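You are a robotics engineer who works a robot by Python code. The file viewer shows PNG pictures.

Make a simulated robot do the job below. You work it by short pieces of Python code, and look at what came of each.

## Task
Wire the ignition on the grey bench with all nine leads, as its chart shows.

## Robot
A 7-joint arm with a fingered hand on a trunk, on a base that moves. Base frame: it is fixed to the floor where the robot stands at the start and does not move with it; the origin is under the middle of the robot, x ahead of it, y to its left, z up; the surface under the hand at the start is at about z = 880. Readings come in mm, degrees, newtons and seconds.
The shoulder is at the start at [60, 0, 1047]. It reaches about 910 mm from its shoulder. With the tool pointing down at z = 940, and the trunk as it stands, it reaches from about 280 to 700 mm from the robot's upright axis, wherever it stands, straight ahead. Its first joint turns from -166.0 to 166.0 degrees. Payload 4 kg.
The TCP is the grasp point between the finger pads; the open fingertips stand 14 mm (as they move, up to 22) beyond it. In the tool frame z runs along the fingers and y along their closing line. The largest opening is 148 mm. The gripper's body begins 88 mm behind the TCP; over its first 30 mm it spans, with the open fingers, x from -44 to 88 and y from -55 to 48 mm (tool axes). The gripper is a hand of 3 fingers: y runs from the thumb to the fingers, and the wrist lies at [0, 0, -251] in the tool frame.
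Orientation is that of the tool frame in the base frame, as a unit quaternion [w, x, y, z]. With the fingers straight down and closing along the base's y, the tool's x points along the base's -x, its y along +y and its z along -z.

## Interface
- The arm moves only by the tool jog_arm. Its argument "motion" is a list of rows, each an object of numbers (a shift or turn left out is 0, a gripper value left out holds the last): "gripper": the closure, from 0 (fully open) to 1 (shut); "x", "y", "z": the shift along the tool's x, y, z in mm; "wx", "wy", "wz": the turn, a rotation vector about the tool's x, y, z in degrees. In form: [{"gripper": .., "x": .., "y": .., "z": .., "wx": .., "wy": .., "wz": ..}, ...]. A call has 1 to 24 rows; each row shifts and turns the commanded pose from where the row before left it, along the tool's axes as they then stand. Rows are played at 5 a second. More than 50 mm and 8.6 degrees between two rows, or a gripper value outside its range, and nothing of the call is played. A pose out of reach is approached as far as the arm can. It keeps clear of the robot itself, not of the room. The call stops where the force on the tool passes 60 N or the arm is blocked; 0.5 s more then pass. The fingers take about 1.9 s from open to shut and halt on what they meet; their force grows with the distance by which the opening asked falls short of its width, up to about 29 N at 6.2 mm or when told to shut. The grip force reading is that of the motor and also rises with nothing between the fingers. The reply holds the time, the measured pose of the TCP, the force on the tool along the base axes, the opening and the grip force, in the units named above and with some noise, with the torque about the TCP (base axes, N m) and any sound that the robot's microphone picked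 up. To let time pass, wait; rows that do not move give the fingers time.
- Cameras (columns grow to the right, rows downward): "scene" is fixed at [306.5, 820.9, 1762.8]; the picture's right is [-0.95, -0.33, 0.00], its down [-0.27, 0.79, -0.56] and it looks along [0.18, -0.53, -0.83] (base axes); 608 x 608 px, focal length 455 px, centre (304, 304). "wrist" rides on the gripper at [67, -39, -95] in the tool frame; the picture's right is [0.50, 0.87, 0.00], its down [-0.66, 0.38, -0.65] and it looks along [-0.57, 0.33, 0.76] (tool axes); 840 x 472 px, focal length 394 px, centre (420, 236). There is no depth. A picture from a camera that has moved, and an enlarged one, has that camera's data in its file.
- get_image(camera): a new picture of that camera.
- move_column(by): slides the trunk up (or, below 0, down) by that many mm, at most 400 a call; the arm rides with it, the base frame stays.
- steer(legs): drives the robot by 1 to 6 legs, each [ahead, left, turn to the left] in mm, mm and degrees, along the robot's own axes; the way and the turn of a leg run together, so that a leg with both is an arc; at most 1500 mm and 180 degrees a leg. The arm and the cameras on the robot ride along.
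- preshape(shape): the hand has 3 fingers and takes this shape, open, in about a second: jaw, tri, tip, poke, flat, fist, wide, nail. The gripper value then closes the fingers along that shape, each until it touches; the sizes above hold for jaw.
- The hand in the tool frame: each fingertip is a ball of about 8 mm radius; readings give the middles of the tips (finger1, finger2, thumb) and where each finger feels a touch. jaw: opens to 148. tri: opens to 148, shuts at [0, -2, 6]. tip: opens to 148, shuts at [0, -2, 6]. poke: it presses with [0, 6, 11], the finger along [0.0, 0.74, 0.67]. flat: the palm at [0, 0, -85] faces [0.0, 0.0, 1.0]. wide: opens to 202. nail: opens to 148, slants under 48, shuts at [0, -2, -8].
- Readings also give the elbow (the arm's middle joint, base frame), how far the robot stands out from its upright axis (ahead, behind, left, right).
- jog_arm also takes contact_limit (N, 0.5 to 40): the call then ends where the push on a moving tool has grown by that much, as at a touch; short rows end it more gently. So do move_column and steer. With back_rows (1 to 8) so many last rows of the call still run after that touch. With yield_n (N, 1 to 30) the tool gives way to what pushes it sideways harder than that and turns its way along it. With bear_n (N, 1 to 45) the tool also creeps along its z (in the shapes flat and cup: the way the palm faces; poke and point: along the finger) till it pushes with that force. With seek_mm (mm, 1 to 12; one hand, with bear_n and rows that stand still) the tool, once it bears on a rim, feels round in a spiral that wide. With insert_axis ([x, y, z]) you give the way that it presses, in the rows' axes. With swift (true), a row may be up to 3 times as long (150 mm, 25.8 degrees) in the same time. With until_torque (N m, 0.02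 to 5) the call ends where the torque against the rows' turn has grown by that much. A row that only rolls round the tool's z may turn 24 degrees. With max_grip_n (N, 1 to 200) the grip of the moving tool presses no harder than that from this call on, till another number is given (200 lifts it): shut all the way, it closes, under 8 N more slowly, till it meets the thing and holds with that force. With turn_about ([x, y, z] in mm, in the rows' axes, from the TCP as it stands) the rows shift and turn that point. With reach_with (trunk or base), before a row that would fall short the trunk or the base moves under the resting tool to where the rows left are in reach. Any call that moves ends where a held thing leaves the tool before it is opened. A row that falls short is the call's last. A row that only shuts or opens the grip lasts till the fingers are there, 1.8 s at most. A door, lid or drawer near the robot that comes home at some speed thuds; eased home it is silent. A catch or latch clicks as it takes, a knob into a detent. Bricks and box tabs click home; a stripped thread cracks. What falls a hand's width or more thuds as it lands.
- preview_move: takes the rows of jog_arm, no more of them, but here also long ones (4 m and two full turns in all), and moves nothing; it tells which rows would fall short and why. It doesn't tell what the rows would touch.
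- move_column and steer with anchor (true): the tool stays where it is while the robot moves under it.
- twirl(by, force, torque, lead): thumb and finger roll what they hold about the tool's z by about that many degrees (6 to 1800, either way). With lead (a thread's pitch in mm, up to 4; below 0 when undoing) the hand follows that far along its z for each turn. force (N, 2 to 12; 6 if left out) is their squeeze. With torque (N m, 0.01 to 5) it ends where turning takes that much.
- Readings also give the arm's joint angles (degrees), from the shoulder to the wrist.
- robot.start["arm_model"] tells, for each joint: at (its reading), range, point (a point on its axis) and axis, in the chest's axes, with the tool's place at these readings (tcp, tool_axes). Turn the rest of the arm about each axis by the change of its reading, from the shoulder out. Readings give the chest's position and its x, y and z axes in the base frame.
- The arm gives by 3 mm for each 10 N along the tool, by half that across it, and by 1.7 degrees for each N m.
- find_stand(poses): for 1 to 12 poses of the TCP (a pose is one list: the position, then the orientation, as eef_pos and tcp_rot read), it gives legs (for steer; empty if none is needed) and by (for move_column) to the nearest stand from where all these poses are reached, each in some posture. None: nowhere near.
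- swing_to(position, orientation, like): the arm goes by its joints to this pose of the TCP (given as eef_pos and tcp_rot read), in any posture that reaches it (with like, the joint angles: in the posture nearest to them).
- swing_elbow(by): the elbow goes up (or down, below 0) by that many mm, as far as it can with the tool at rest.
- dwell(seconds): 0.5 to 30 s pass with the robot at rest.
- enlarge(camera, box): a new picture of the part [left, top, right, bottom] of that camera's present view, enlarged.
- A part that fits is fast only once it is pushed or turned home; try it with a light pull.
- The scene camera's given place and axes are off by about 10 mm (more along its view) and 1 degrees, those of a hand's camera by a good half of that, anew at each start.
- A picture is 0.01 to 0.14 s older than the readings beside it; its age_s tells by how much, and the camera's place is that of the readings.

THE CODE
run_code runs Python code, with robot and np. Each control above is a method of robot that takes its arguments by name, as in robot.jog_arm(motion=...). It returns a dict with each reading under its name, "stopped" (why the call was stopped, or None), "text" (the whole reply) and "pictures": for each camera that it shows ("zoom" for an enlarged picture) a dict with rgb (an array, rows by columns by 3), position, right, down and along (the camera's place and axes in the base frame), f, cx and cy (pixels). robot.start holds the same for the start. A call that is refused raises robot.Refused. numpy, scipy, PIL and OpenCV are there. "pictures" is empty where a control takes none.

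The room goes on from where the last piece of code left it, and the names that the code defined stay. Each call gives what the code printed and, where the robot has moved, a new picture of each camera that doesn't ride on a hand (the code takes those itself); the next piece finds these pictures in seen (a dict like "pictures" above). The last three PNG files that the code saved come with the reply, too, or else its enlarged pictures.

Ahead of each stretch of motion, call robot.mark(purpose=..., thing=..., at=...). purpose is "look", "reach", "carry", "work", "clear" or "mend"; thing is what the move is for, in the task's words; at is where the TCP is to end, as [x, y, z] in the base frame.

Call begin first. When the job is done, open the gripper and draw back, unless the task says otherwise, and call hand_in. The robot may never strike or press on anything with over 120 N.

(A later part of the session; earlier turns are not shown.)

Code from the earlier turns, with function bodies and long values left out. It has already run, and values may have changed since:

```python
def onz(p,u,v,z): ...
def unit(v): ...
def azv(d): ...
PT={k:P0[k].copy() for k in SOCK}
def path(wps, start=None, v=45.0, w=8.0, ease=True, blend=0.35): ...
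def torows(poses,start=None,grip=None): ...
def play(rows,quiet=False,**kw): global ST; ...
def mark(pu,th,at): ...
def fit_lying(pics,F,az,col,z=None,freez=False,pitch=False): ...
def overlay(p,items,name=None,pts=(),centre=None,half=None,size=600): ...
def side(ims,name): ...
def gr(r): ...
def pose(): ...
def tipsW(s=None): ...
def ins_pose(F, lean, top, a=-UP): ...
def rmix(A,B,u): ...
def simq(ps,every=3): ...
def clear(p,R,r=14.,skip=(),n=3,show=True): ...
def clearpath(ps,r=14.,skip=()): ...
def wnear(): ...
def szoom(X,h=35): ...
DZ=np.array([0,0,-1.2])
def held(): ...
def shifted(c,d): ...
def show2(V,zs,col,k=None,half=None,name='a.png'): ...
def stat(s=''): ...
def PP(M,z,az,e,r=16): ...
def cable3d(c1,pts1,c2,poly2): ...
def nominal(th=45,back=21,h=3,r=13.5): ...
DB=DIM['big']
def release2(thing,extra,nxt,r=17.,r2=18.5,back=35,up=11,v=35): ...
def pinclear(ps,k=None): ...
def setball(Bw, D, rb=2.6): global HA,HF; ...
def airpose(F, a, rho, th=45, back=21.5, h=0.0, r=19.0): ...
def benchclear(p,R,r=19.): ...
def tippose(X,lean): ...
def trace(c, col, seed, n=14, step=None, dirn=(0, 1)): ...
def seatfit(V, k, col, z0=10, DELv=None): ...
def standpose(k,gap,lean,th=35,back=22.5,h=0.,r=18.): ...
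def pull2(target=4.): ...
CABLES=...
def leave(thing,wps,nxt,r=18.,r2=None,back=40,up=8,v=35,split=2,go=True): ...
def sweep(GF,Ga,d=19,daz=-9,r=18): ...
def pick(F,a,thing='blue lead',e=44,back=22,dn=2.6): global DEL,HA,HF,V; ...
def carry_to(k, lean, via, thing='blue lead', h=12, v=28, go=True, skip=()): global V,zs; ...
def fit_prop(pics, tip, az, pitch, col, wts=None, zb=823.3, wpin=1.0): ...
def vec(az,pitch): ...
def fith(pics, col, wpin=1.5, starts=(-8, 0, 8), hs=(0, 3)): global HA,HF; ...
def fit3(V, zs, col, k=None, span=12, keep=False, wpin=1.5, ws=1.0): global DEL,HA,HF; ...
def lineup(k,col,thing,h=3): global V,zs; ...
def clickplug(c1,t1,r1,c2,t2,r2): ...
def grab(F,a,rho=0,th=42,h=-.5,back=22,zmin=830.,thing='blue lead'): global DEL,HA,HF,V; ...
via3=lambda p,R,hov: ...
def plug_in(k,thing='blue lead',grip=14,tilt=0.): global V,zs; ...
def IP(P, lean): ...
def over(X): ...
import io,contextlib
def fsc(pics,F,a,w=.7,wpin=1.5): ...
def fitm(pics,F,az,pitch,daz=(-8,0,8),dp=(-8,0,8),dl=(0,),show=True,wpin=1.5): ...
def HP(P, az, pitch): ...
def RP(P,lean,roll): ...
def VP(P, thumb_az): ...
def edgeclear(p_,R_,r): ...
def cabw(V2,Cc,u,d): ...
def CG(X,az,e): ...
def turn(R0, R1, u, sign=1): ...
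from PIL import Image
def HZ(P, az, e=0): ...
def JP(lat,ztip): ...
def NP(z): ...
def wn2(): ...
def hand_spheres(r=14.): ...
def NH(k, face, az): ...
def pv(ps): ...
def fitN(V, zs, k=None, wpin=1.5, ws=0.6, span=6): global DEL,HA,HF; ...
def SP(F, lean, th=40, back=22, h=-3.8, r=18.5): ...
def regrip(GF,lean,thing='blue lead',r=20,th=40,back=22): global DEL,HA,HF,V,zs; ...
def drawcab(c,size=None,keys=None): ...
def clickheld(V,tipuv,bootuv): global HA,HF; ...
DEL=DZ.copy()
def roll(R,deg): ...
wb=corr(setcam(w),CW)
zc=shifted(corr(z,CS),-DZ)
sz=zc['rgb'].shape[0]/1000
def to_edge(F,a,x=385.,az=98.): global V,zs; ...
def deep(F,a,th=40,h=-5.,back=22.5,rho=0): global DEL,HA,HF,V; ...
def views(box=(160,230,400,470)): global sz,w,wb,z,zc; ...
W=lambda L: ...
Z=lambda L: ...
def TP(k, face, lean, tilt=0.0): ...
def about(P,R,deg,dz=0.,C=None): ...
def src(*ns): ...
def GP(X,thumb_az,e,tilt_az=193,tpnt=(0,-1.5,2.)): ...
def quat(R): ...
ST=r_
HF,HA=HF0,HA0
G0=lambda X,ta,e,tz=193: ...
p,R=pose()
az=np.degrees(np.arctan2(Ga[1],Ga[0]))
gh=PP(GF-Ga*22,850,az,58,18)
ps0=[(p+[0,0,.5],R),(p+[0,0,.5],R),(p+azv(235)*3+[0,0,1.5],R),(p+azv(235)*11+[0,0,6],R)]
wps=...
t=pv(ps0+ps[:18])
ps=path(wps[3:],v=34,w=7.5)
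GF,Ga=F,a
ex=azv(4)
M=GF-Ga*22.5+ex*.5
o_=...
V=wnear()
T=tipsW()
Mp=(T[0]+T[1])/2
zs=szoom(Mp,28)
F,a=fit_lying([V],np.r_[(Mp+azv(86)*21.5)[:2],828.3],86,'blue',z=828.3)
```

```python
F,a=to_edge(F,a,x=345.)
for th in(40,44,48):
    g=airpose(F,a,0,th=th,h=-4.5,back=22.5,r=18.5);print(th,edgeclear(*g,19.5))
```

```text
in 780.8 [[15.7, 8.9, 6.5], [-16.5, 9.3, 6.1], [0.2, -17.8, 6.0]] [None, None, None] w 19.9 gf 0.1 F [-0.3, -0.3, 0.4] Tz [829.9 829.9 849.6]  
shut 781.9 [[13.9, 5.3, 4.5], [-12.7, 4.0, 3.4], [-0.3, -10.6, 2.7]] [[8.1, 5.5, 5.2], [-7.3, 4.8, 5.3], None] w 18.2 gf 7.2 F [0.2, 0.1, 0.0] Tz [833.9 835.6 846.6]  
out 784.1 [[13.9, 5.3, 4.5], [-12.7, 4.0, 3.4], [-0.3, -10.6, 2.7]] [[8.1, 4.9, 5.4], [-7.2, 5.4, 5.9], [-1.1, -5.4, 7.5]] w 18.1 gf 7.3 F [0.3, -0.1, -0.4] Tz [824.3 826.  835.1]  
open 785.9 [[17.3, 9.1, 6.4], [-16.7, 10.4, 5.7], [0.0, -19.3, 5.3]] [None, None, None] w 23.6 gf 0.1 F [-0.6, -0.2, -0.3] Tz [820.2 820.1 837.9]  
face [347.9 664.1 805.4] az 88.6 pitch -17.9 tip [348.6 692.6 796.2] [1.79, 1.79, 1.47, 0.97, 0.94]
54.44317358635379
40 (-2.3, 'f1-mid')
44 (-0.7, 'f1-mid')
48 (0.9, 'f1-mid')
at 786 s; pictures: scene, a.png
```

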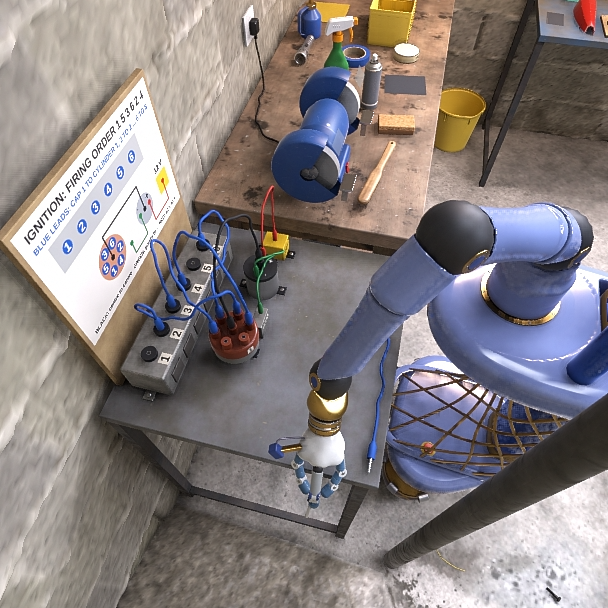

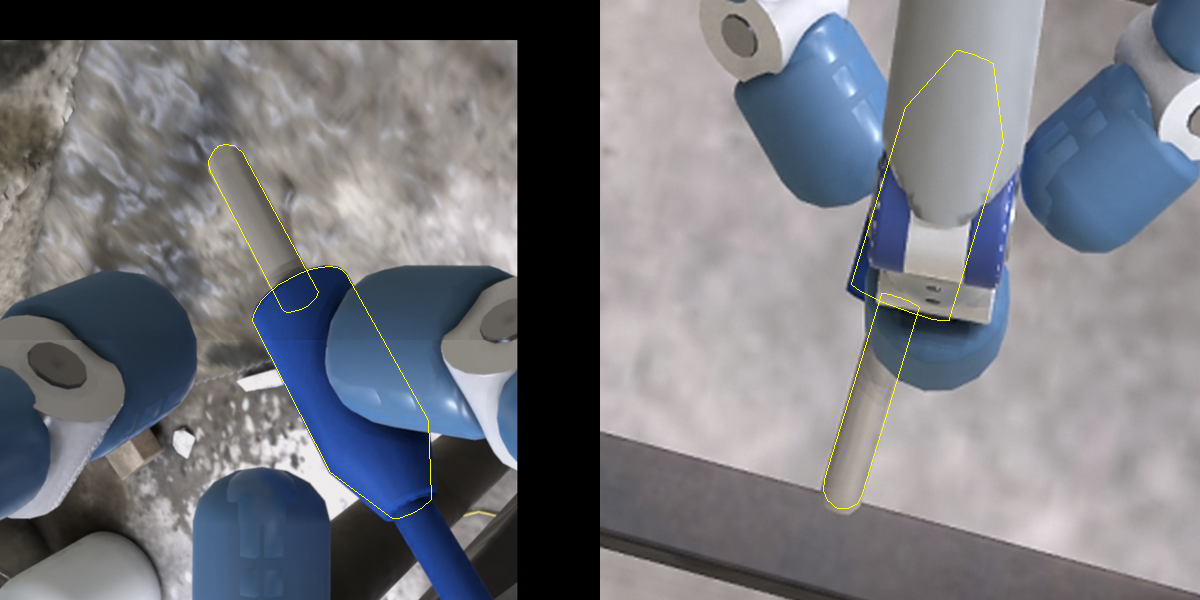

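```python
g=airpose(F,a,0,th=47,h=-4.4,back=22.,r=18.5);print(edgeclear(*g,19.5))
h_=deep(F,a,th=47,h=-4.4,back=22.)
k='cap5';HF0,HA0=HF.copy(),HA.copy()
for th_ in(45,31):
    HA=np.array([0.04,-np.sin(np.radians(th_)),np.cos(np.radians(th_))]);HF=HF0-HA0*21.5+HA*21.5
    for lean in(124,135,145,154,164,174):
        g=ins_pose(PT[k]-DEL,lean,'thumb');print(th_,lean,np.linalg.norm(g[0]-251*g[1][:,2]-[49,172,1146]).round(),end=' ');clear(*g,r=14,n=3,skip=('t'+k,'cap'))
HF,HA=HF0,HA0
```

```text
(0.9, 'f1-mid')
in 787.7 [[16.5, 10.3, 6.4], [-16.7, 10.4, 5.7], [0.0, -19.3, 5.3]] [None, None, None] w 24.1 gf 0.0 F [-0.2, 0.6, 0.0] Tz [808.9 809.4 822.4]  
shut 789.2 [[13.7, 6.7, 4.7], [-13.1, 7.1, 5.2], [0.2, -12.9, 3.4]] [[6.9, 6.9, 5.5], [-7.0, 6.9, 5.0], [-0.2, -9.1, 8.5]] w 17.4 gf 8.3 F [0.9, -0.6, -0.1] Tz [811.5 810.8 820.9]  
held: h -3.0 side 0.5 theta 41.9 yaw -0.3 grip 20.7 scores [1.74, 1.71, 1.73, 1.74, 1.76, 1.74]
45 124 620.0 [(14.0, 'plug capc', 'f2-tip'), (15.3, 'plug cap3', 'f1-tip'), (19.2, 'tcap1', 'f2-tip')]
45 135 585.0 [(10.3, 'plug capc', 'f2-tip'), (15.1, 'cable black', 'f2-tip'), (17.4, 'plug cap3', 'f1-tip')]
45 145 554.0 [(7.2, 'plug capc', 'f2-tip'), (10.4, 'cable black', 'f2-tip'), (16.5, 'tcap1', 'thumb-tip')]
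45 154 526.0 [(4.8, 'plug capc', 'f2-tip'), (6.4, 'cable black', 'f2-tip'), (13.3, 'tcap1', 'thumb-tip')]
45 164 498.0 [(1.0, 'plug capc', 'f2-tip'), (2.3, 'cable black', 'f2-tip'), (9.9, 'tcap1', 'thumb-tip')]
45 174 474.0 [(-2.0, 'plug capc', 'f2-tip'), (-0.8, 'cable black', 'f2-mid'), (6.0, 'tcap1', 'thumb-tip')]
31 124 614.0 [(11.9, 'plug capc', 'f2-tip'), (14.3, 'plug cap3', 'f1-tip'), (16.1, 'cable black', 'f2-tip')]
31 135 588.0 [(8.2, 'plug capc', 'f2-tip'), (10.9, 'cable black', 'f2-tip'), (17.9, 'plug cap3', 'f1-tip')]
31 145 566.0 [(5.0, 'plug capc', 'f2-tip'), (6.3, 'cable black', 'f2-tip'), (14.2, 'cable blue4', 'f2-mid')]
31 154 546.0 [(1.2, 'plug capc', 'f2-tip'), (2.5, 'cable black', 'f2-tip'), (10.8, 'cable blue4', 'f2-mid')]
31 164 526.0 [(-2.1, 'plug capc', 'f2-tip'), (-1.2, 'cable black', 'f2-mid'), (9.9, 'cable blue4', 'f2-mid')]
31 174 510.0 [(-5.4, 'cable black', 'f2-mid'), (-3.2, 'plug capc', 'f2-tip'), (9.9, 'tcap1', 'thumb-tip')]
at 789 s; pictures: scene, a.png
```

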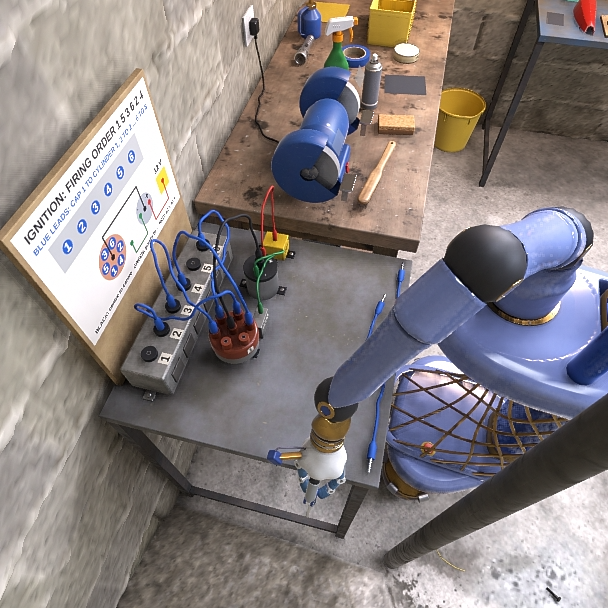

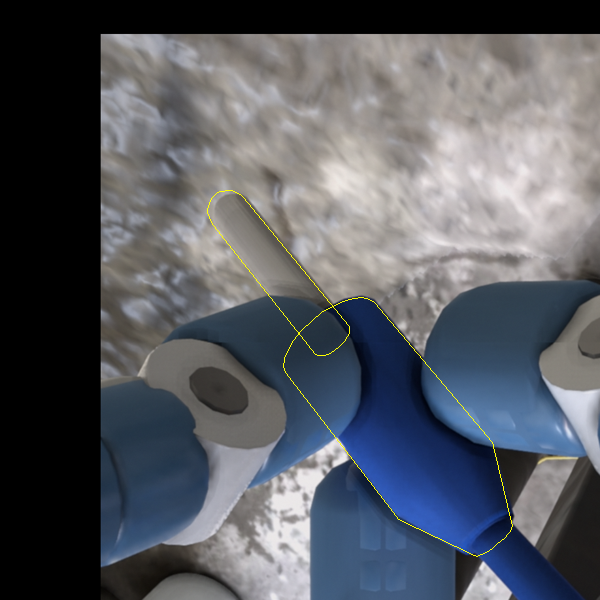

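```python
p,R=pose();lean=131;hov=ins_pose(PT[k]+[0,0,42]-DEL,lean,'thumb')
wps=[(p+[0,4,45],R),(np.array([410,610,940.]),rmix(R,hov[1],.35)),(np.array([505,530,1005.]),rmix(R,hov[1],.8)),(hov[0]+azv(lean+10)*42+[0,0,14],hov[1])]
ps=path(wps,v=30,w=7);clearpath(ps,14);pinclear(ps);simq(ps,2);t=pv(ps+[hov,ins_pose(PT[k]-DEL,lean,'thumb')]);print(t)
```

```text
clearance [228, 231, 220, 208, 199, 192, 182, 168, 156, 142, 126, 106, 87, 71, 62]
[(62.3, 'cable black', 'f2-tip'), (64.3, 'cable blue2', 'f1-tip'), (65.3, 'cable blue4', 'f2-tip')]
pin clearance [311, 309, 293, 274, 254, 233, 211, 188, 167, 146, 121, 94, 67, 46, 38]
[347.7 648.4 833.2] [-61.  53. -13. 100.  75.  24.  77.] 0.0 elbow [ 194.9  421.3 1323. ] wrist [ 344.2  542.8 1060.9] cam [414.3 642.  936. ]
[362.9 641.  882.3] [-70.  49. -25.  96.  60.  34.  93.] 0.0 elbow [ 159.3  426.  1341.4] wrist [ 356.7  557.5 1118.9] cam [425.9 648.1 987.2]
[394.6 620.1 920.8] [-76.  51. -37.  87.  44.  47. 103.] 0.0 elbow [ 139.8  437.9 1335.5] wrist [ 378.   583.5 1168.6] cam [ 447.7  654.8 1025.7]
[429.2 593.8 952.9] [-77.  54. -44.  79.  33.  57. 104.] 0.0 elbow [ 139.2  446.3 1323.3] wrist [ 396.4  603.9 1201.6] cam [ 469.6  654.2 1051.7]
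[466.6 562.4 978.7] [-76.  57. -48.  71.  24.  65. 101.] 0.0 elbow [ 146.3  452.9 1308.5] wrist [ 412.7  616.2 1217.9] cam [ 492.1  645.1 1065.5]
[ 504.8  530.  1001.1] [-75.  60. -52.  67.  16.  68.  95.] 0.0 elbow [ 154.6  458.  1293.5] wrist [ 426.9  621.  1221.6] cam [ 514.6  629.9 1071.4]
[ 547.8  491.9 1002.5] [-73.  64. -54.  66.  10.  65.  90.] 0.0 elbow [ 167.8  461.4 1275.6] wrist [ 448.5  608.2 1201.6] cam [ 544.5  602.1 1056.3]
[ 569.8  472.4 1001.3] [-72.  66. -55.  66.   7.  63.  87.] 0.0 elbow [ 174.8  462.7 1265.7] wrist [ 460.   598.8 1188.2] cam [ 560.3  586.  1046.4]
every row is in reach
at 789 s; pictures: scene
```

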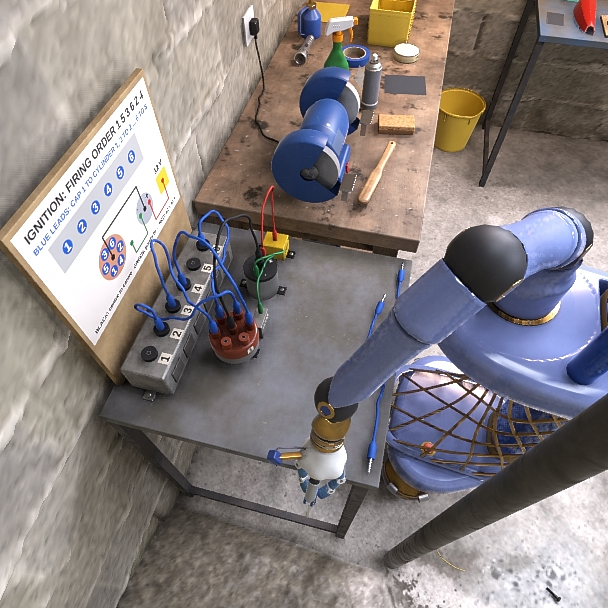

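```python
mark('carry','blue lead (to cap tower 5)',hov[0]);play(torows(ps),quiet=True);stat('near');print(ST['joint angles'])
V=wnear();views();fith([V],'blue',starts=(-8,0,8,14),hs=(-3,-1));show2(V,None,'blue')
```

```text
near 792.7 [[12.1, 7.1, 3.9], [-13.9, 6.4, 5.3], [0.6, -12.6, 4.1]] [[6.9, 6.7, 5.4], [-8.0, 8.1, 5.2], [-0.2, -7.1, 8.2]] w 17.3 gf 8.6 F [0.9, 0.4, 0.0] Tz [1002.7 1001.2  989.5]  
[-71.5, 65.2, -53.6, 65.4, 5.9, 63.2, 88.0]
held: h -2.3 side 1.3 theta 39.6 yaw 4.5 grip 20.4 scores [1.06, 1.09, 1.1, 1.97, 1.95, 1.99, 1.98, 1.98]
at 793 s; pictures: scene, b.png, c.png, a.png
```

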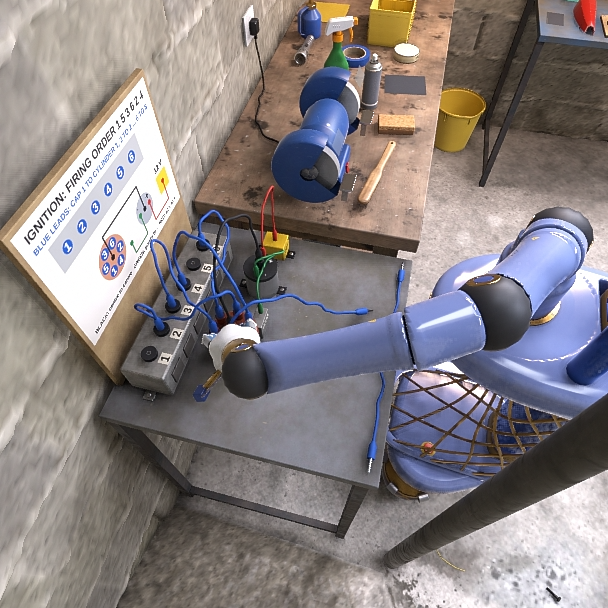

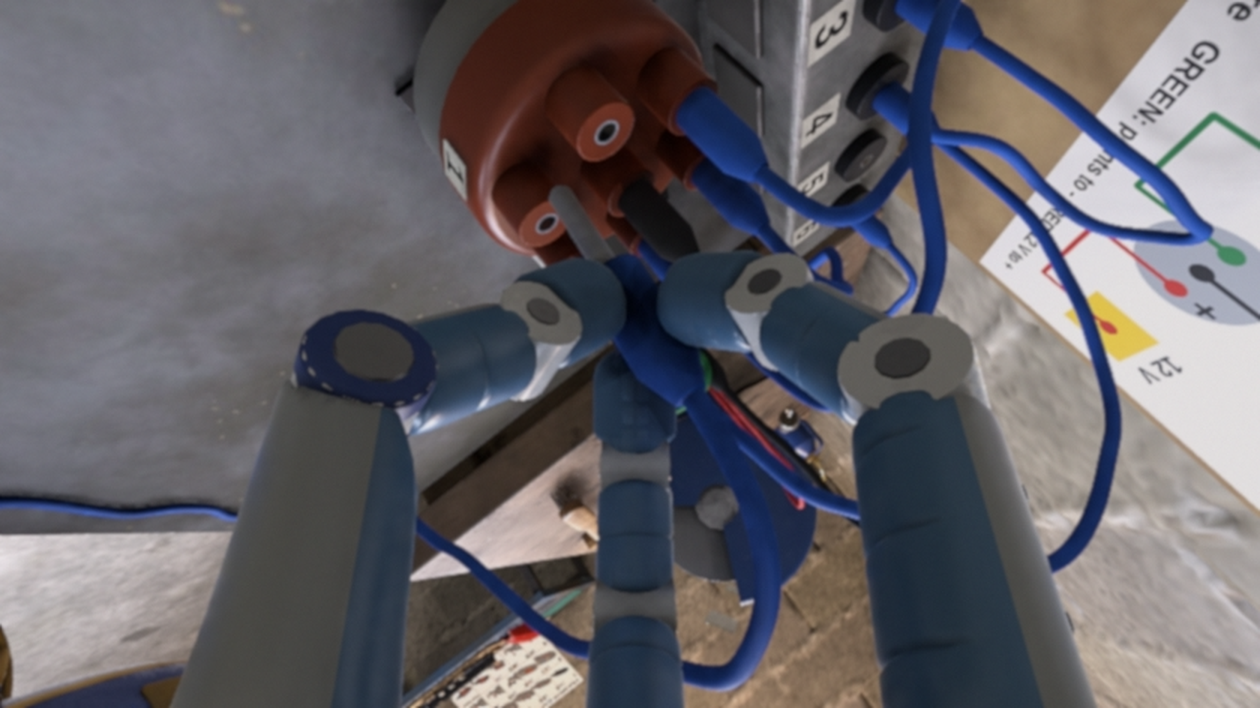

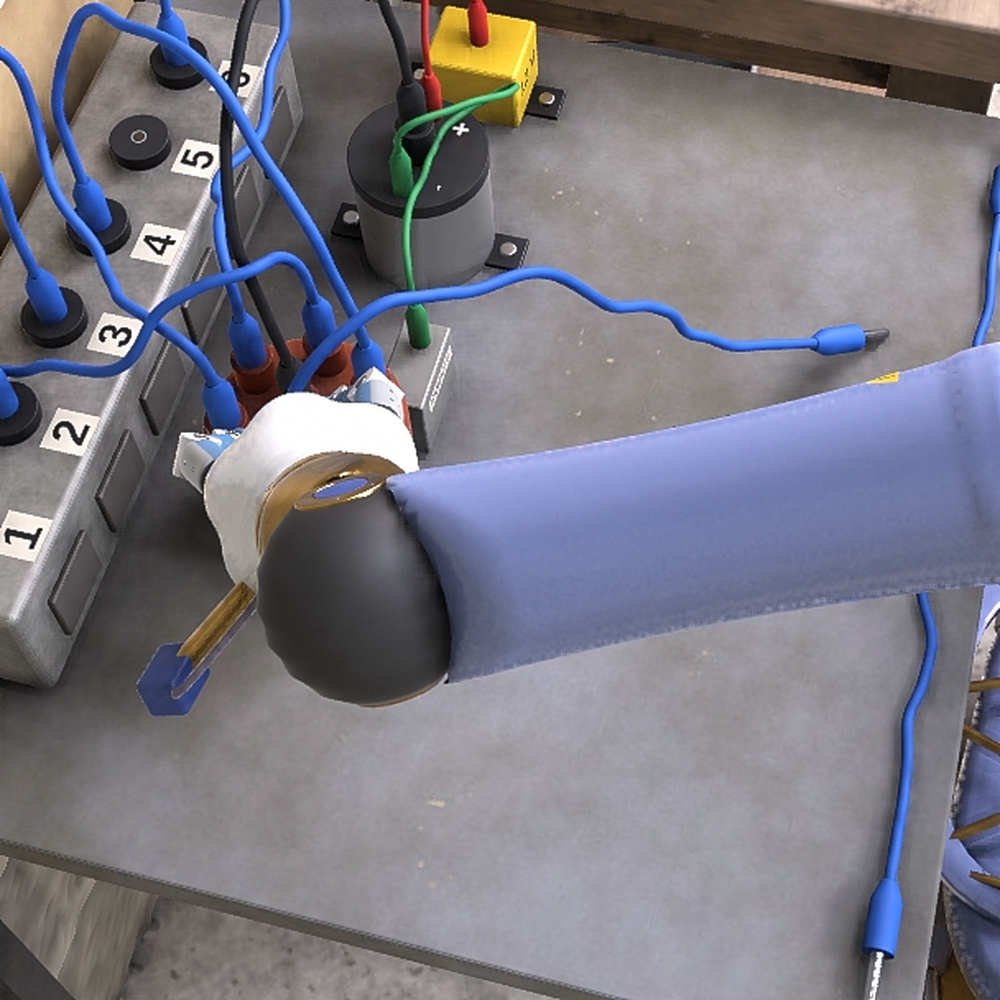

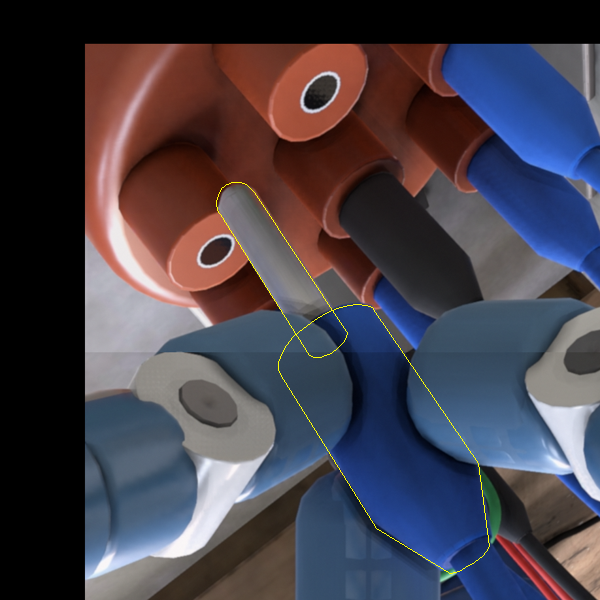

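```python
HF0,HA0=HF.copy(),HA.copy();fit3(V,None,'blue',None,span=6);show2(V,None,'blue',name='b.png')
tipP=onz(zc,886*sz,333*sz,823.5);print(tipP)
zs=szoom(tipP+[25,15,8],25);zq=shifted(zs,-DZ)
best=[]
for az_,pt_ in((210,-15),(205,-5),(215,-10)):
    F,a=fit_prop([zq],tipP,az_,pt_,'blue');best.append((fsc([zq],F,a),F,a))
best.sort(key=lambda t:-t[0]);_,F,a=best[0];overlay(zq,[(F,a,DB)],'a.png',centre=F,half=50)
A=cable3d(wb,W([(700,410),(745,490),(768,570),(757,640),(715,678),(570,643),(490,585),(425,530)]),zc,Z([(298,390),(325,345),(375,308),(440,294),(500,282),(545,272),(580,288),(615,305),(660,308),(690,335),(740,346),(812,342)]))
```

```text
fit: change [-0.0, 0.0, 0.0, -0.1, 0.1, -0.1] scores [2.5] [2.46, 2.46, 1.9, 1.48, 1.26] theta 39.5 grip 20.5 off [1.3, -1.7, -1.5] DEL [-0.   0.1 -1.2] | tip [578.2 469.2 950.6] tilt [5.0, 1.1]
[336.5 202.6 823.5]
blue face [352.3 220.6 836.9] az 228.1 pitch -30.0 scores [1.9, 1.9, 1.09]
blue face [352.3 220.6 836.9] az 228.1 pitch -30.0 scores [1.9, 1.09, 1.09]
blue face [352.3 220.6 836.9] az 228.1 pitch -30.0 scores [1.9, 1.11, 1.11]
[ 577.7  412.2 1008.2] 0.1
[ 570.3  457.6 1038.4] 0.1
[ 563.7  459.3 1054.2] 0.0
[ 552.1  436.9 1066. ] 0.0
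[ 536.7  420.2 1069.1] 0.1
[ 493.2  367.4 1038.3] 0.0
[469.8 343.5 999.9] 0.2
[443.2 311.4 952.6] 0.1
at 793 s; pictures: b.png, a.png
```

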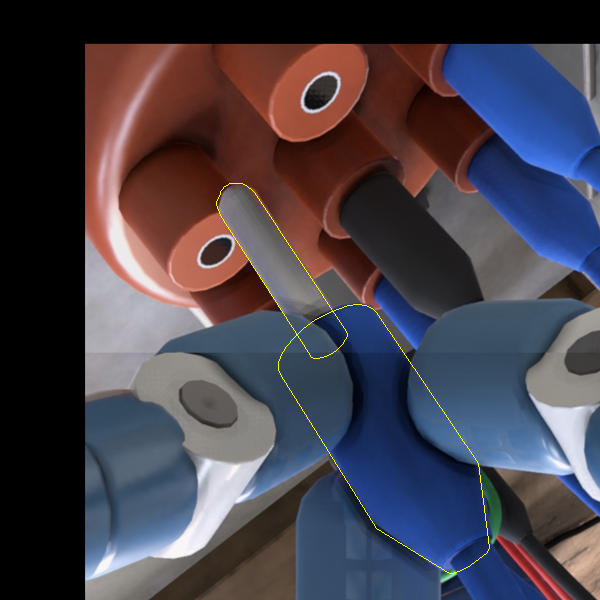

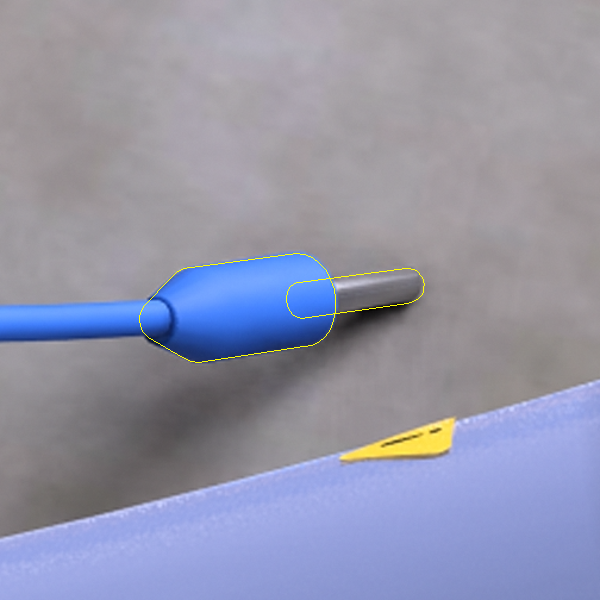

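```python
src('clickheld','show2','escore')
print(DB)
lean=131;hov=ins_pose(PT[k]+[0,0,38]-DEL,lean,'thumb');ps=path([(hov[0]+azv(lean)*14+[0,0,7],hov[1]),hov],v=13,w=4);clearpath(ps,13);t=pv(ps);print(t)
if 'every row' in t:
    mark('carry','blue lead (to cap tower 5)',hov[0]);play(torows(ps),quiet=True);stat('hover')
    V=wnear();HF0,HA0=HF.copy(),HA.copy();fit3(V,None,'blue',k,span=6);show2(V,None,'blue',k);views();Image.fromarray(V['rgb']).save('b.png');print(V['rgb'].shape)
```

```text
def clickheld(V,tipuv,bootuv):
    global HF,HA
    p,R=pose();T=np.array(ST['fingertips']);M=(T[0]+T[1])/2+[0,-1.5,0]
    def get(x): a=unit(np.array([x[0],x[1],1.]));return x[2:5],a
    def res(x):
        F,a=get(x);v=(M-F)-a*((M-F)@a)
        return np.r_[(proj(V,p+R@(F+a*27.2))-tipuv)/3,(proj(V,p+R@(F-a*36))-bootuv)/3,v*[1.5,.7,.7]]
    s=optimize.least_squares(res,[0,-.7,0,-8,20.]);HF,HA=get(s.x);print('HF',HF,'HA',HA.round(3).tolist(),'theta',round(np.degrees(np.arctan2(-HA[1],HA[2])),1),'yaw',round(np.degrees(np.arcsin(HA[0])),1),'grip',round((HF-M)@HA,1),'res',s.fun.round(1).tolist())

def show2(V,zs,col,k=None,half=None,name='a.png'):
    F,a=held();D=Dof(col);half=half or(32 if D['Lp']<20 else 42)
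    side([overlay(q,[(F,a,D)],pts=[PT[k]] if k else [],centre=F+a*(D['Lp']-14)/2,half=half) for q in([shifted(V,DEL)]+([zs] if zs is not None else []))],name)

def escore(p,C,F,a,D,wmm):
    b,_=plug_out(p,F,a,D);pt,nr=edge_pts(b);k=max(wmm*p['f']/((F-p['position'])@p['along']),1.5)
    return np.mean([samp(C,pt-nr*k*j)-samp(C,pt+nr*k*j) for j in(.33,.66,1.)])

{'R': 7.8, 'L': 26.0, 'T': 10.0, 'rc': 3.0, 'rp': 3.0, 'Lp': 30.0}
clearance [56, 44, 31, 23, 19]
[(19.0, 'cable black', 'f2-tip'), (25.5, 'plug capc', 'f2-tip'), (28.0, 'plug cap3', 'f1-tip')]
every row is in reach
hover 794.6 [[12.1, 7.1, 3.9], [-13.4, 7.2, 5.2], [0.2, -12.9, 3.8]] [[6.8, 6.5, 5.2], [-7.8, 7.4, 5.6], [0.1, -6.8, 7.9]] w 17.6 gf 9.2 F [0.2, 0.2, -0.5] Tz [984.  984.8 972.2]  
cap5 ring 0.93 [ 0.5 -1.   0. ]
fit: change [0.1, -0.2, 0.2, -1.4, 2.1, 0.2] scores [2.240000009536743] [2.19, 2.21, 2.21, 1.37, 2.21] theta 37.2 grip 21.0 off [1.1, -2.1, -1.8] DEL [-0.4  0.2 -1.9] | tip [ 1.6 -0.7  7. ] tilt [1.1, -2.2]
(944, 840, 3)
at 795 s; pictures: scene, a.png, c.png, b.png
```

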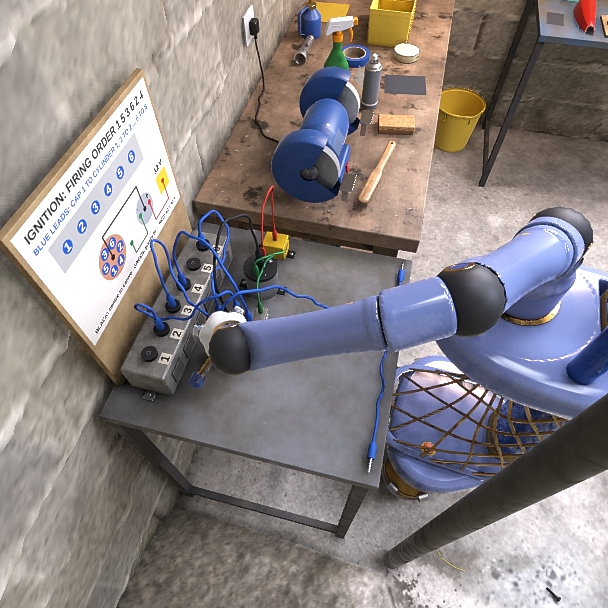

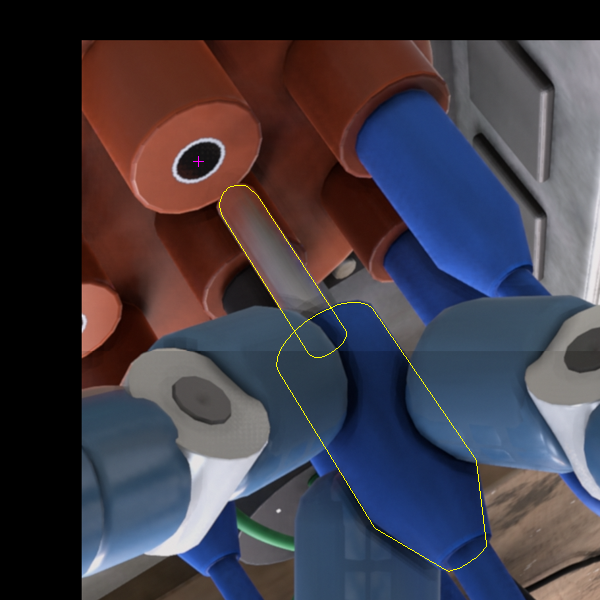

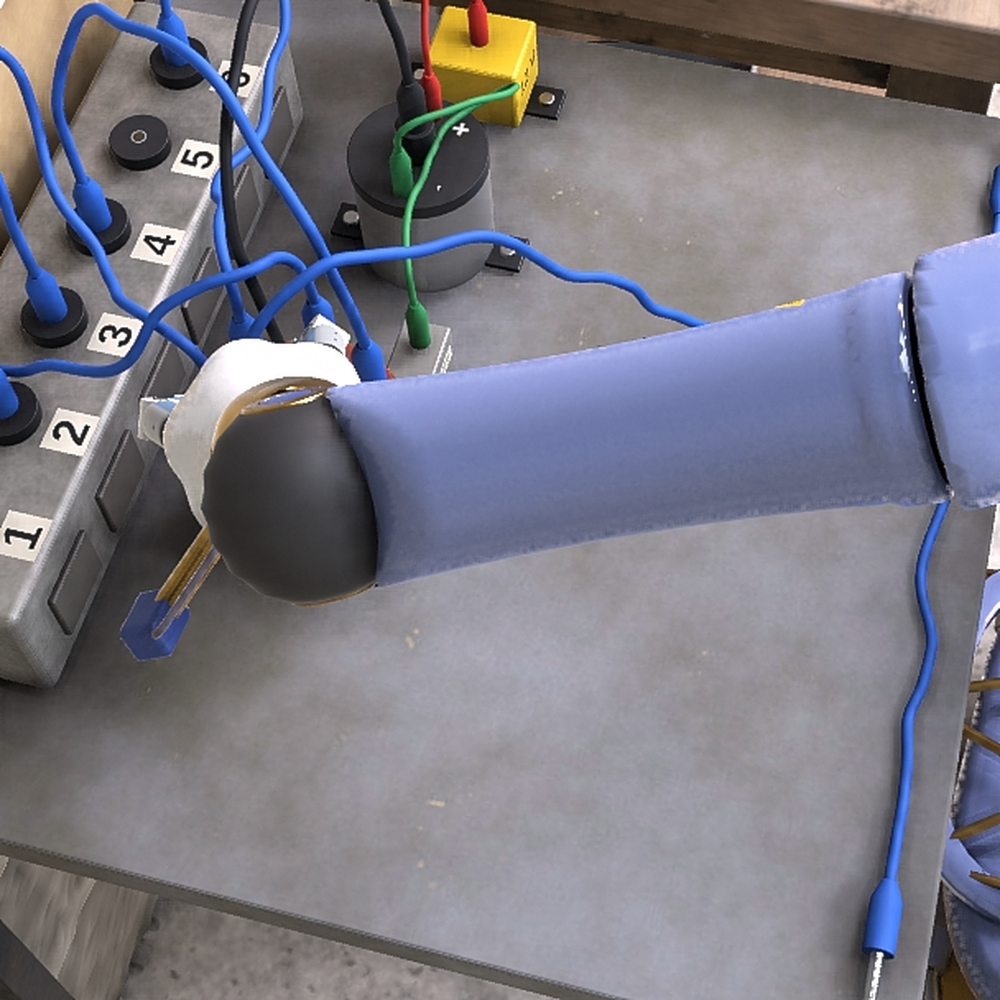

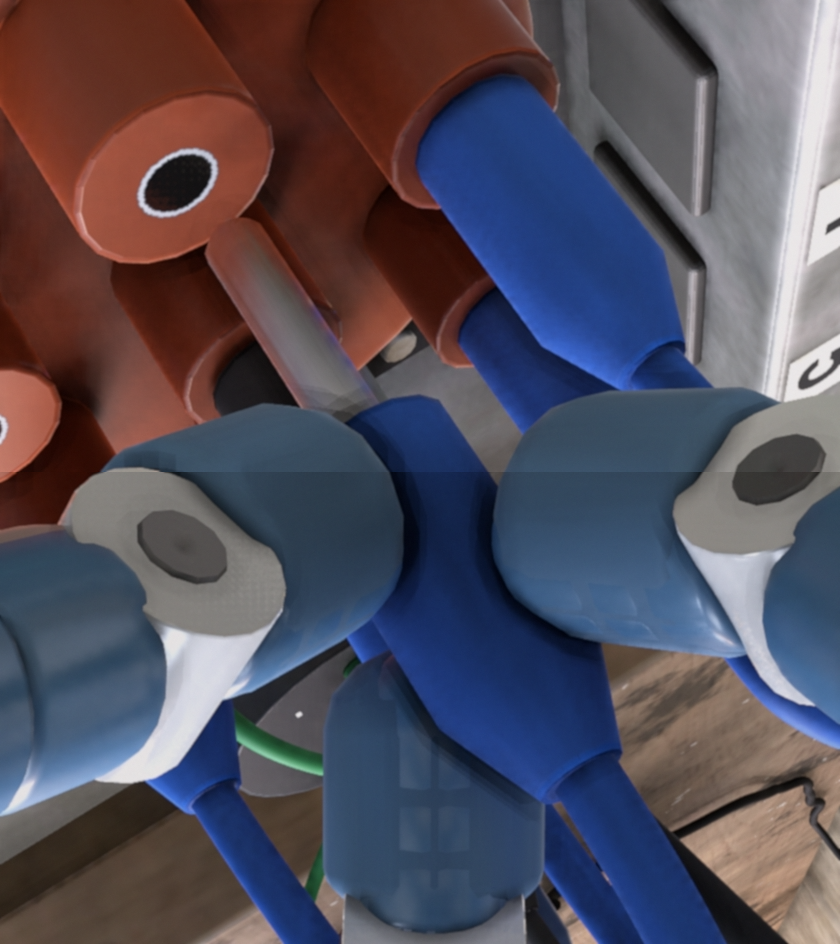

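```python
HF1,HA1=HF.copy(),HA.copy();print(HF,HA,np.degrees(np.arcsin(HA[0])))
clickheld(V,np.array([237,248.]),np.array([586,778.]));F,a=held();print(F+a*30-PT[k],np.degrees(a[:2]));show2(V,None,'blue',k)
print(unit(PT[k]-V['position']))
```

```text
[ 1.6 -7.6 19.5] [ 0.1 -0.6  0.8] 3.1867557198072163
HF [ 0.9 -7.1 21.2] HA [0.065, -0.624, 0.779] theta 38.7 yaw 3.7 grip 21.0 res [-0.0, 0.0, -0.1, 0.0, -0.2, -0.2, -0.2]
[ 1.6 -1.5  6. ] [ 0.3 -0.7]
[ 0.1 -0.8 -0.6]
at 795 s; pictures: a.png
```

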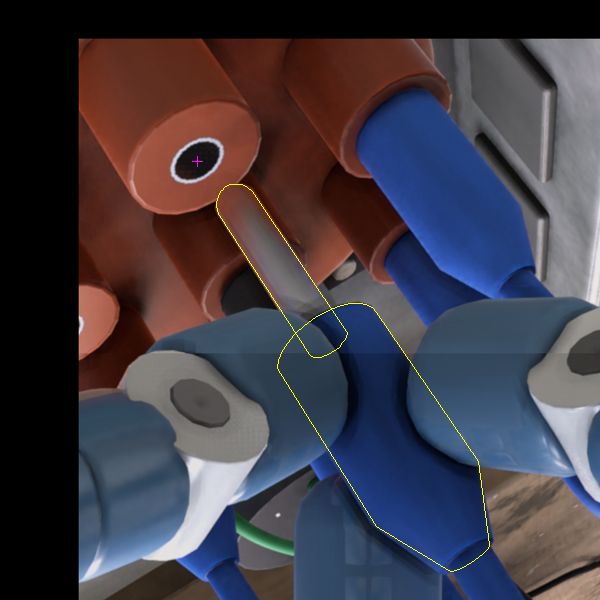

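```python
HF=(HF+HF1)/2;HA=unit(HA+HA1);ok=plug_in('cap5',tilt=0.);print(ok);views()
```

```text
tip from hole [  0.2  -0.6 -11.3] [-0.5, -0.2, 1.6] 
  down 20.3 F [1.8, -0.6, 10.2] gf 13.7  
  down 23.3 F [1.8, -2.0, 13.4] gf 13.8 heard: snap 
 799.5 [[11.8, 10.7, 4.3], [-13.5, 10.1, 4.8], [0.2, -9.5, 3.3]] [[7.0, 10.1, 5.7], [-8.0, 9.8, 4.4], [-0.1, -4.1, 6.9]] w 18.2 gf 13.8 F [1.8, -2.0, 13.4] Tz [944.9 945.9 933.6]  heard: snap
  pull: up 2.8 F [3.8, -2.4, -3.7] [2.67, -2.0, -4.14]  
True
at 801 s; pictures: scene, a.png, b.png, c.png
```

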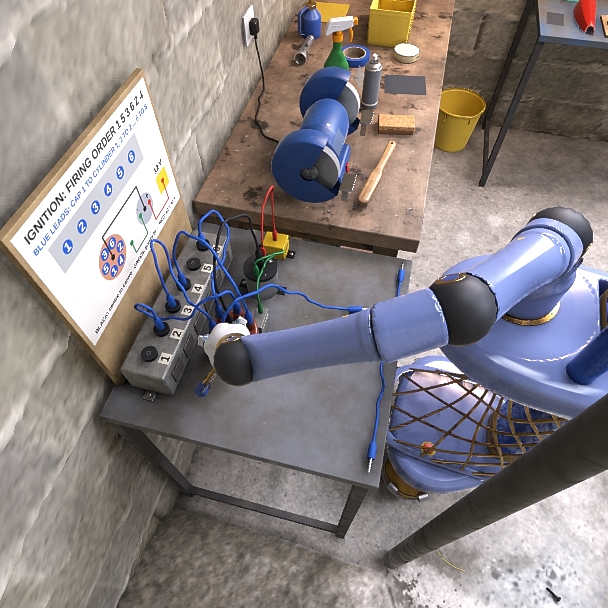

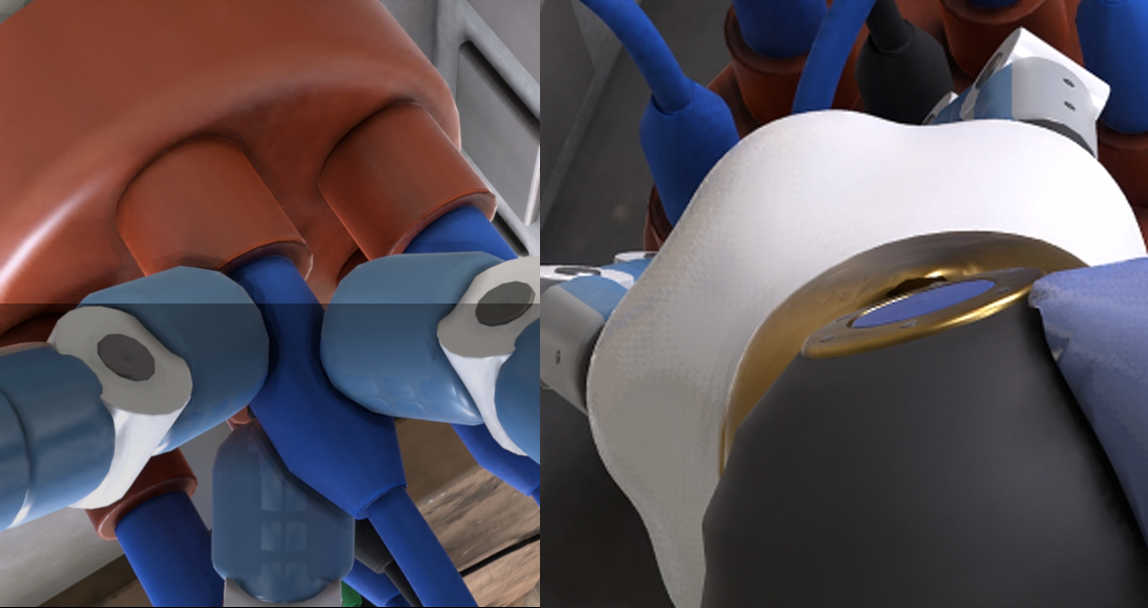

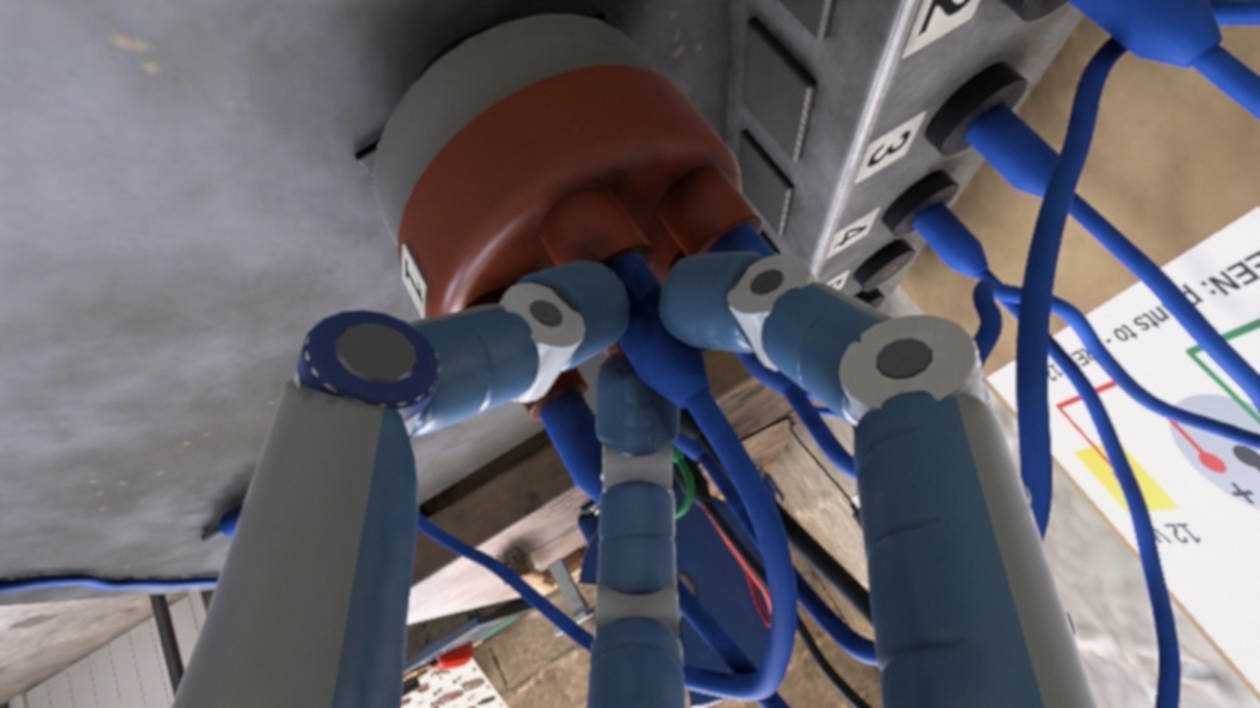

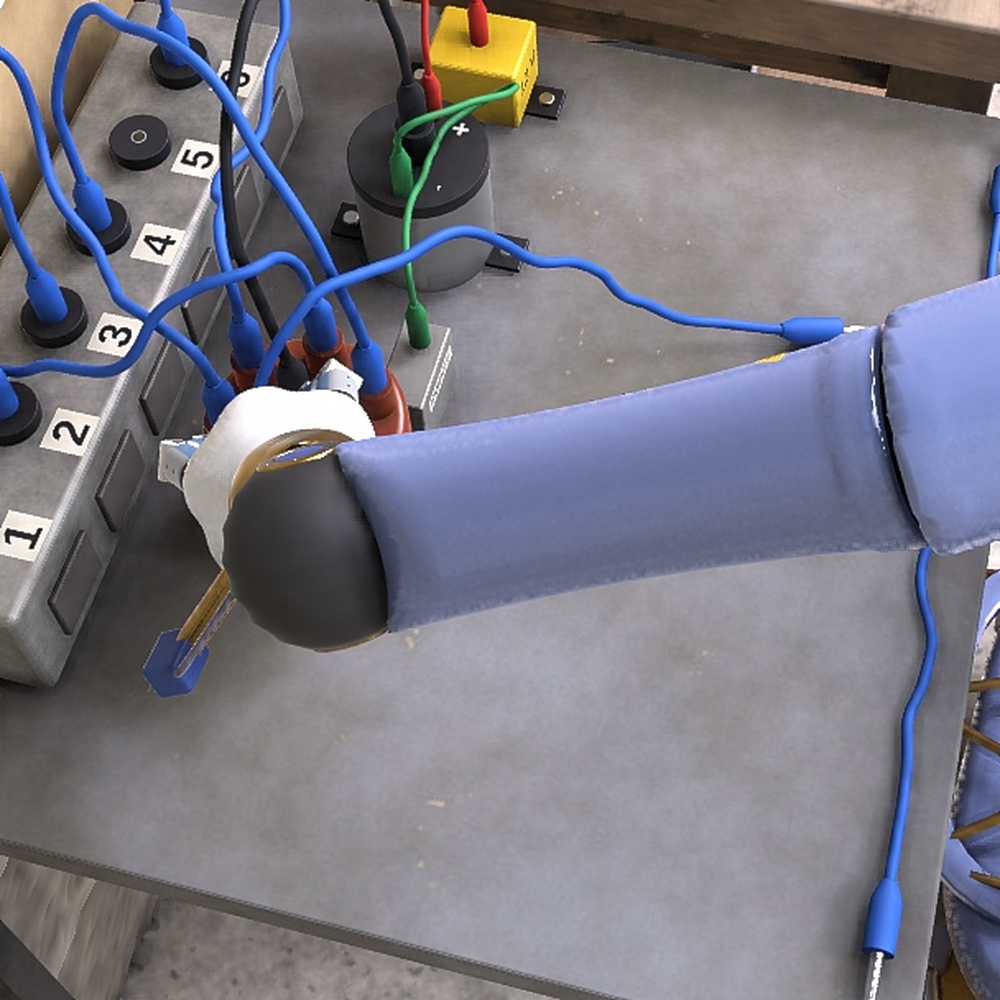

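```python
A=cable3d(wb,W([(705,405),(750,480),(778,570),(778,650),(750,685),(700,682),(580,633),(505,575),(425,525)]),zc,Z([(262,385),(280,340),(310,297),(345,278),(400,260),(450,235),(485,233),(520,257),(580,263),(625,295),(680,320),(780,330)]))
zs=szoom(np.array([375,215,830.]),25);zq=shifted(zs,-DZ)
F,a=fit_prop([zq],np.array([337,200,823.]),215,-12,'blue');overlay(zq,[(F,a,DB)],'a.png',centre=F,half=50)
```

```text
[621.7 360.1 946.1] 0.0
[610.9 413.2 980. ] 0.0
[ 602.5  428.3 1000.4] 0.0
[ 594.8  408.3 1016.8] 0.0
[ 584.8  392.5 1022.7] 0.0
[ 573.2  376.  1018.2] 0.2
[538.9 319.3 989.5] 0.1
[517.7 301.  953. ] 0.3
[486.4 273.7 908. ] 0.2
blue face [363.2 214.3 829.6] az 205.4 pitch -13.3 scores [1.7, 1.68, 1.7]
at 801 s; pictures: a.png
```

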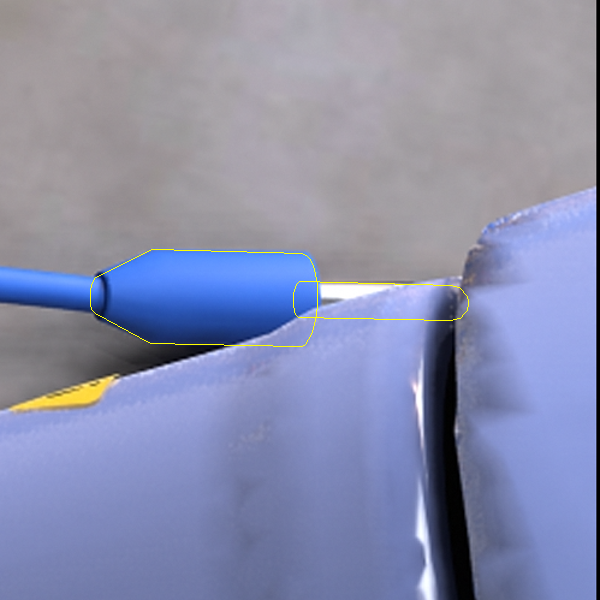

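```python
GF,Ga=F.copy(),a.copy()
CABLES['blue5']=[[607,442,962],[604,432,995],[595,410,1017],[585,392,1023],[573,376,1018],[545,325,995],[518,301,953],[486,274,908],[440,245,858],[396,230,838]]
p,R=pose();g=airpose(GF,Ga,0,th=44,h=-4.5,back=22.5,r=18.5);pre=(g[0]+azv(205)*8+[0,0,32],g[1]);clear(*g,19,n=4)
ps0=[(p+[0,0,.5],R),(p+[0,0,.5],R),(p+azv(131)*3+[0,0,1],R),(p+azv(131)*12+[0,0,2],R)]
wps=[(p+azv(131)*26+[0,0,4],R),(p+azv(140)*70+[0,0,14],R),(np.array([440,425,955.]),rmix(R,g[1],.38)),(np.array([370,310,925.]),rmix(R,g[1],.75)),(pre[0]+[-14,8,25],g[1]),pre]
ps=path(wps,start=ps0[-1],v=28,w=7.5);clearpath(ps0+ps,17.5,skip=('plug cap5','tcap5'));simq(ps,3);t=pv(ps0+ps[:18]);print(t,len(ps))
if 'every row' in t and min(clear(*q_,18,skip=('plug cap5','tcap5'),show=False) for q_ in ps)>8:
    mark('clear','blue lead',ps[3][0]);r_=play(torows(ps0+ps[:4],grip=gr(17.5)),quiet=True);stat('left')
    if not r_['stopped']:
        ps=path(wps[2:],v=28,w=7.5);n_=len(ps)-5
        mark('reach','blue lead (free end, for cylinder 5)',g[0]);r_=play(torows(ps[:n_],grip=gr(18.5)),quiet=True);stat('near');print(pose()[0],ST['joint angles'])
        views();zs=szoom(GF,30);zq=shifted(zs,-DZ);overlay(zq,[(GF,Ga,DB)],'a.png',centre=GF,half=60)
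```

```text
[(12.4, 'cable blue5', 'f1-tip'), (84.6, 'cable black', 'wrist'), (85.5, 'cable blue4', 'wrist'), (90.7, 'cable green', 'wrist')]
clearance [11, 11, 11, 12, 20, 40, 55, 60, 65, 77, 88, 97, 92, 86, 81, 78, 71, 62, 52, 44, 32, 26]
[(11.0, 'cable blue5', 'f2-tip'), (14.5, 'plug capc', 'f2-tip'), (18.7, 'cable black', 'f2-tip')]
[583.1 466.6 949. ] [-67.  69. -49.  64.   6.  59.  82.] 0.0 elbow [ 199.   457.4 1247.8] wrist [ 478.6  586.6 1143.2] cam [566.5 579.9 992.9]
[518.  474.5 958. ] [-74.  59. -46.  78.   6.  55.  76.] 0.0 elbow [ 159.2  452.8 1299.2] wrist [ 428.7  579.2 1167.9] cam [ 496.4  584.6 1007.5]
[454.5 431.7 954.6] [-69.  44. -37.  96.   7.  50.  54.] 0.0 elbow [ 160.4  401.8 1368.4] wrist [ 411.6  506.6 1190.3] cam [ 425.6  532.2 1018.5]
[406.9 370.6 940.8] [-57.  36. -29. 107.   9.  50.  30.] 0.0 elbow [ 186.  351. 1399.] wrist [ 419.   427.1 1185.1] cam [ 377.4  460.2 1019.2]
[370.3 301.  921.8] [-43.  36. -23. 112.  10.  54.   4.] 0.0 elbow [ 224.   315.2 1398.4] wrist [ 439.7  351.7 1157.6] cam [ 346.6  379.5 1013. ]
[360.6 227.1 894.5] [-30.  45. -19. 107.   7.  62. -18.] 0.0 elbow [ 281.5  289.6 1362.4] wrist [ 482.1  285.  1106.4] cam [348.3 295.7 995.4]
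[372.5 218.8 872.4] [-28.  49. -18. 104.   7.  61. -19.] 0.0 elbow [ 298.6  288.9 1342.8] wrist [ 495.   276.9 1083.7] cam [360.5 287.2 973.4]
every row is in reach 18
left 803.9 [[14.5, 7.2, 6.7], [-14.6, 8.7, 5.6], [-0.7, -16.9, 6.0]] [None, None, None] w 18.5 gf 0.1 F [0.4, 0.2, 0.4] Tz [955.6 961.3 945.3]  
near 806.3 [[15.9, 9.1, 6.1], [-16.8, 9.1, 5.4], [0.1, -18.8, 5.9]] [None, None, None] w 21.9 gf 0.0 F [0.5, 0.3, 0.0] Tz [911.5 916.7 922.9]  
[371.9 298.2 922.4] [-41.6, 36.4, -21.8, 111.2, 10.1, 55.2, 3.0]
at 806 s; pictures: scene, b.png, c.png, a.png
```

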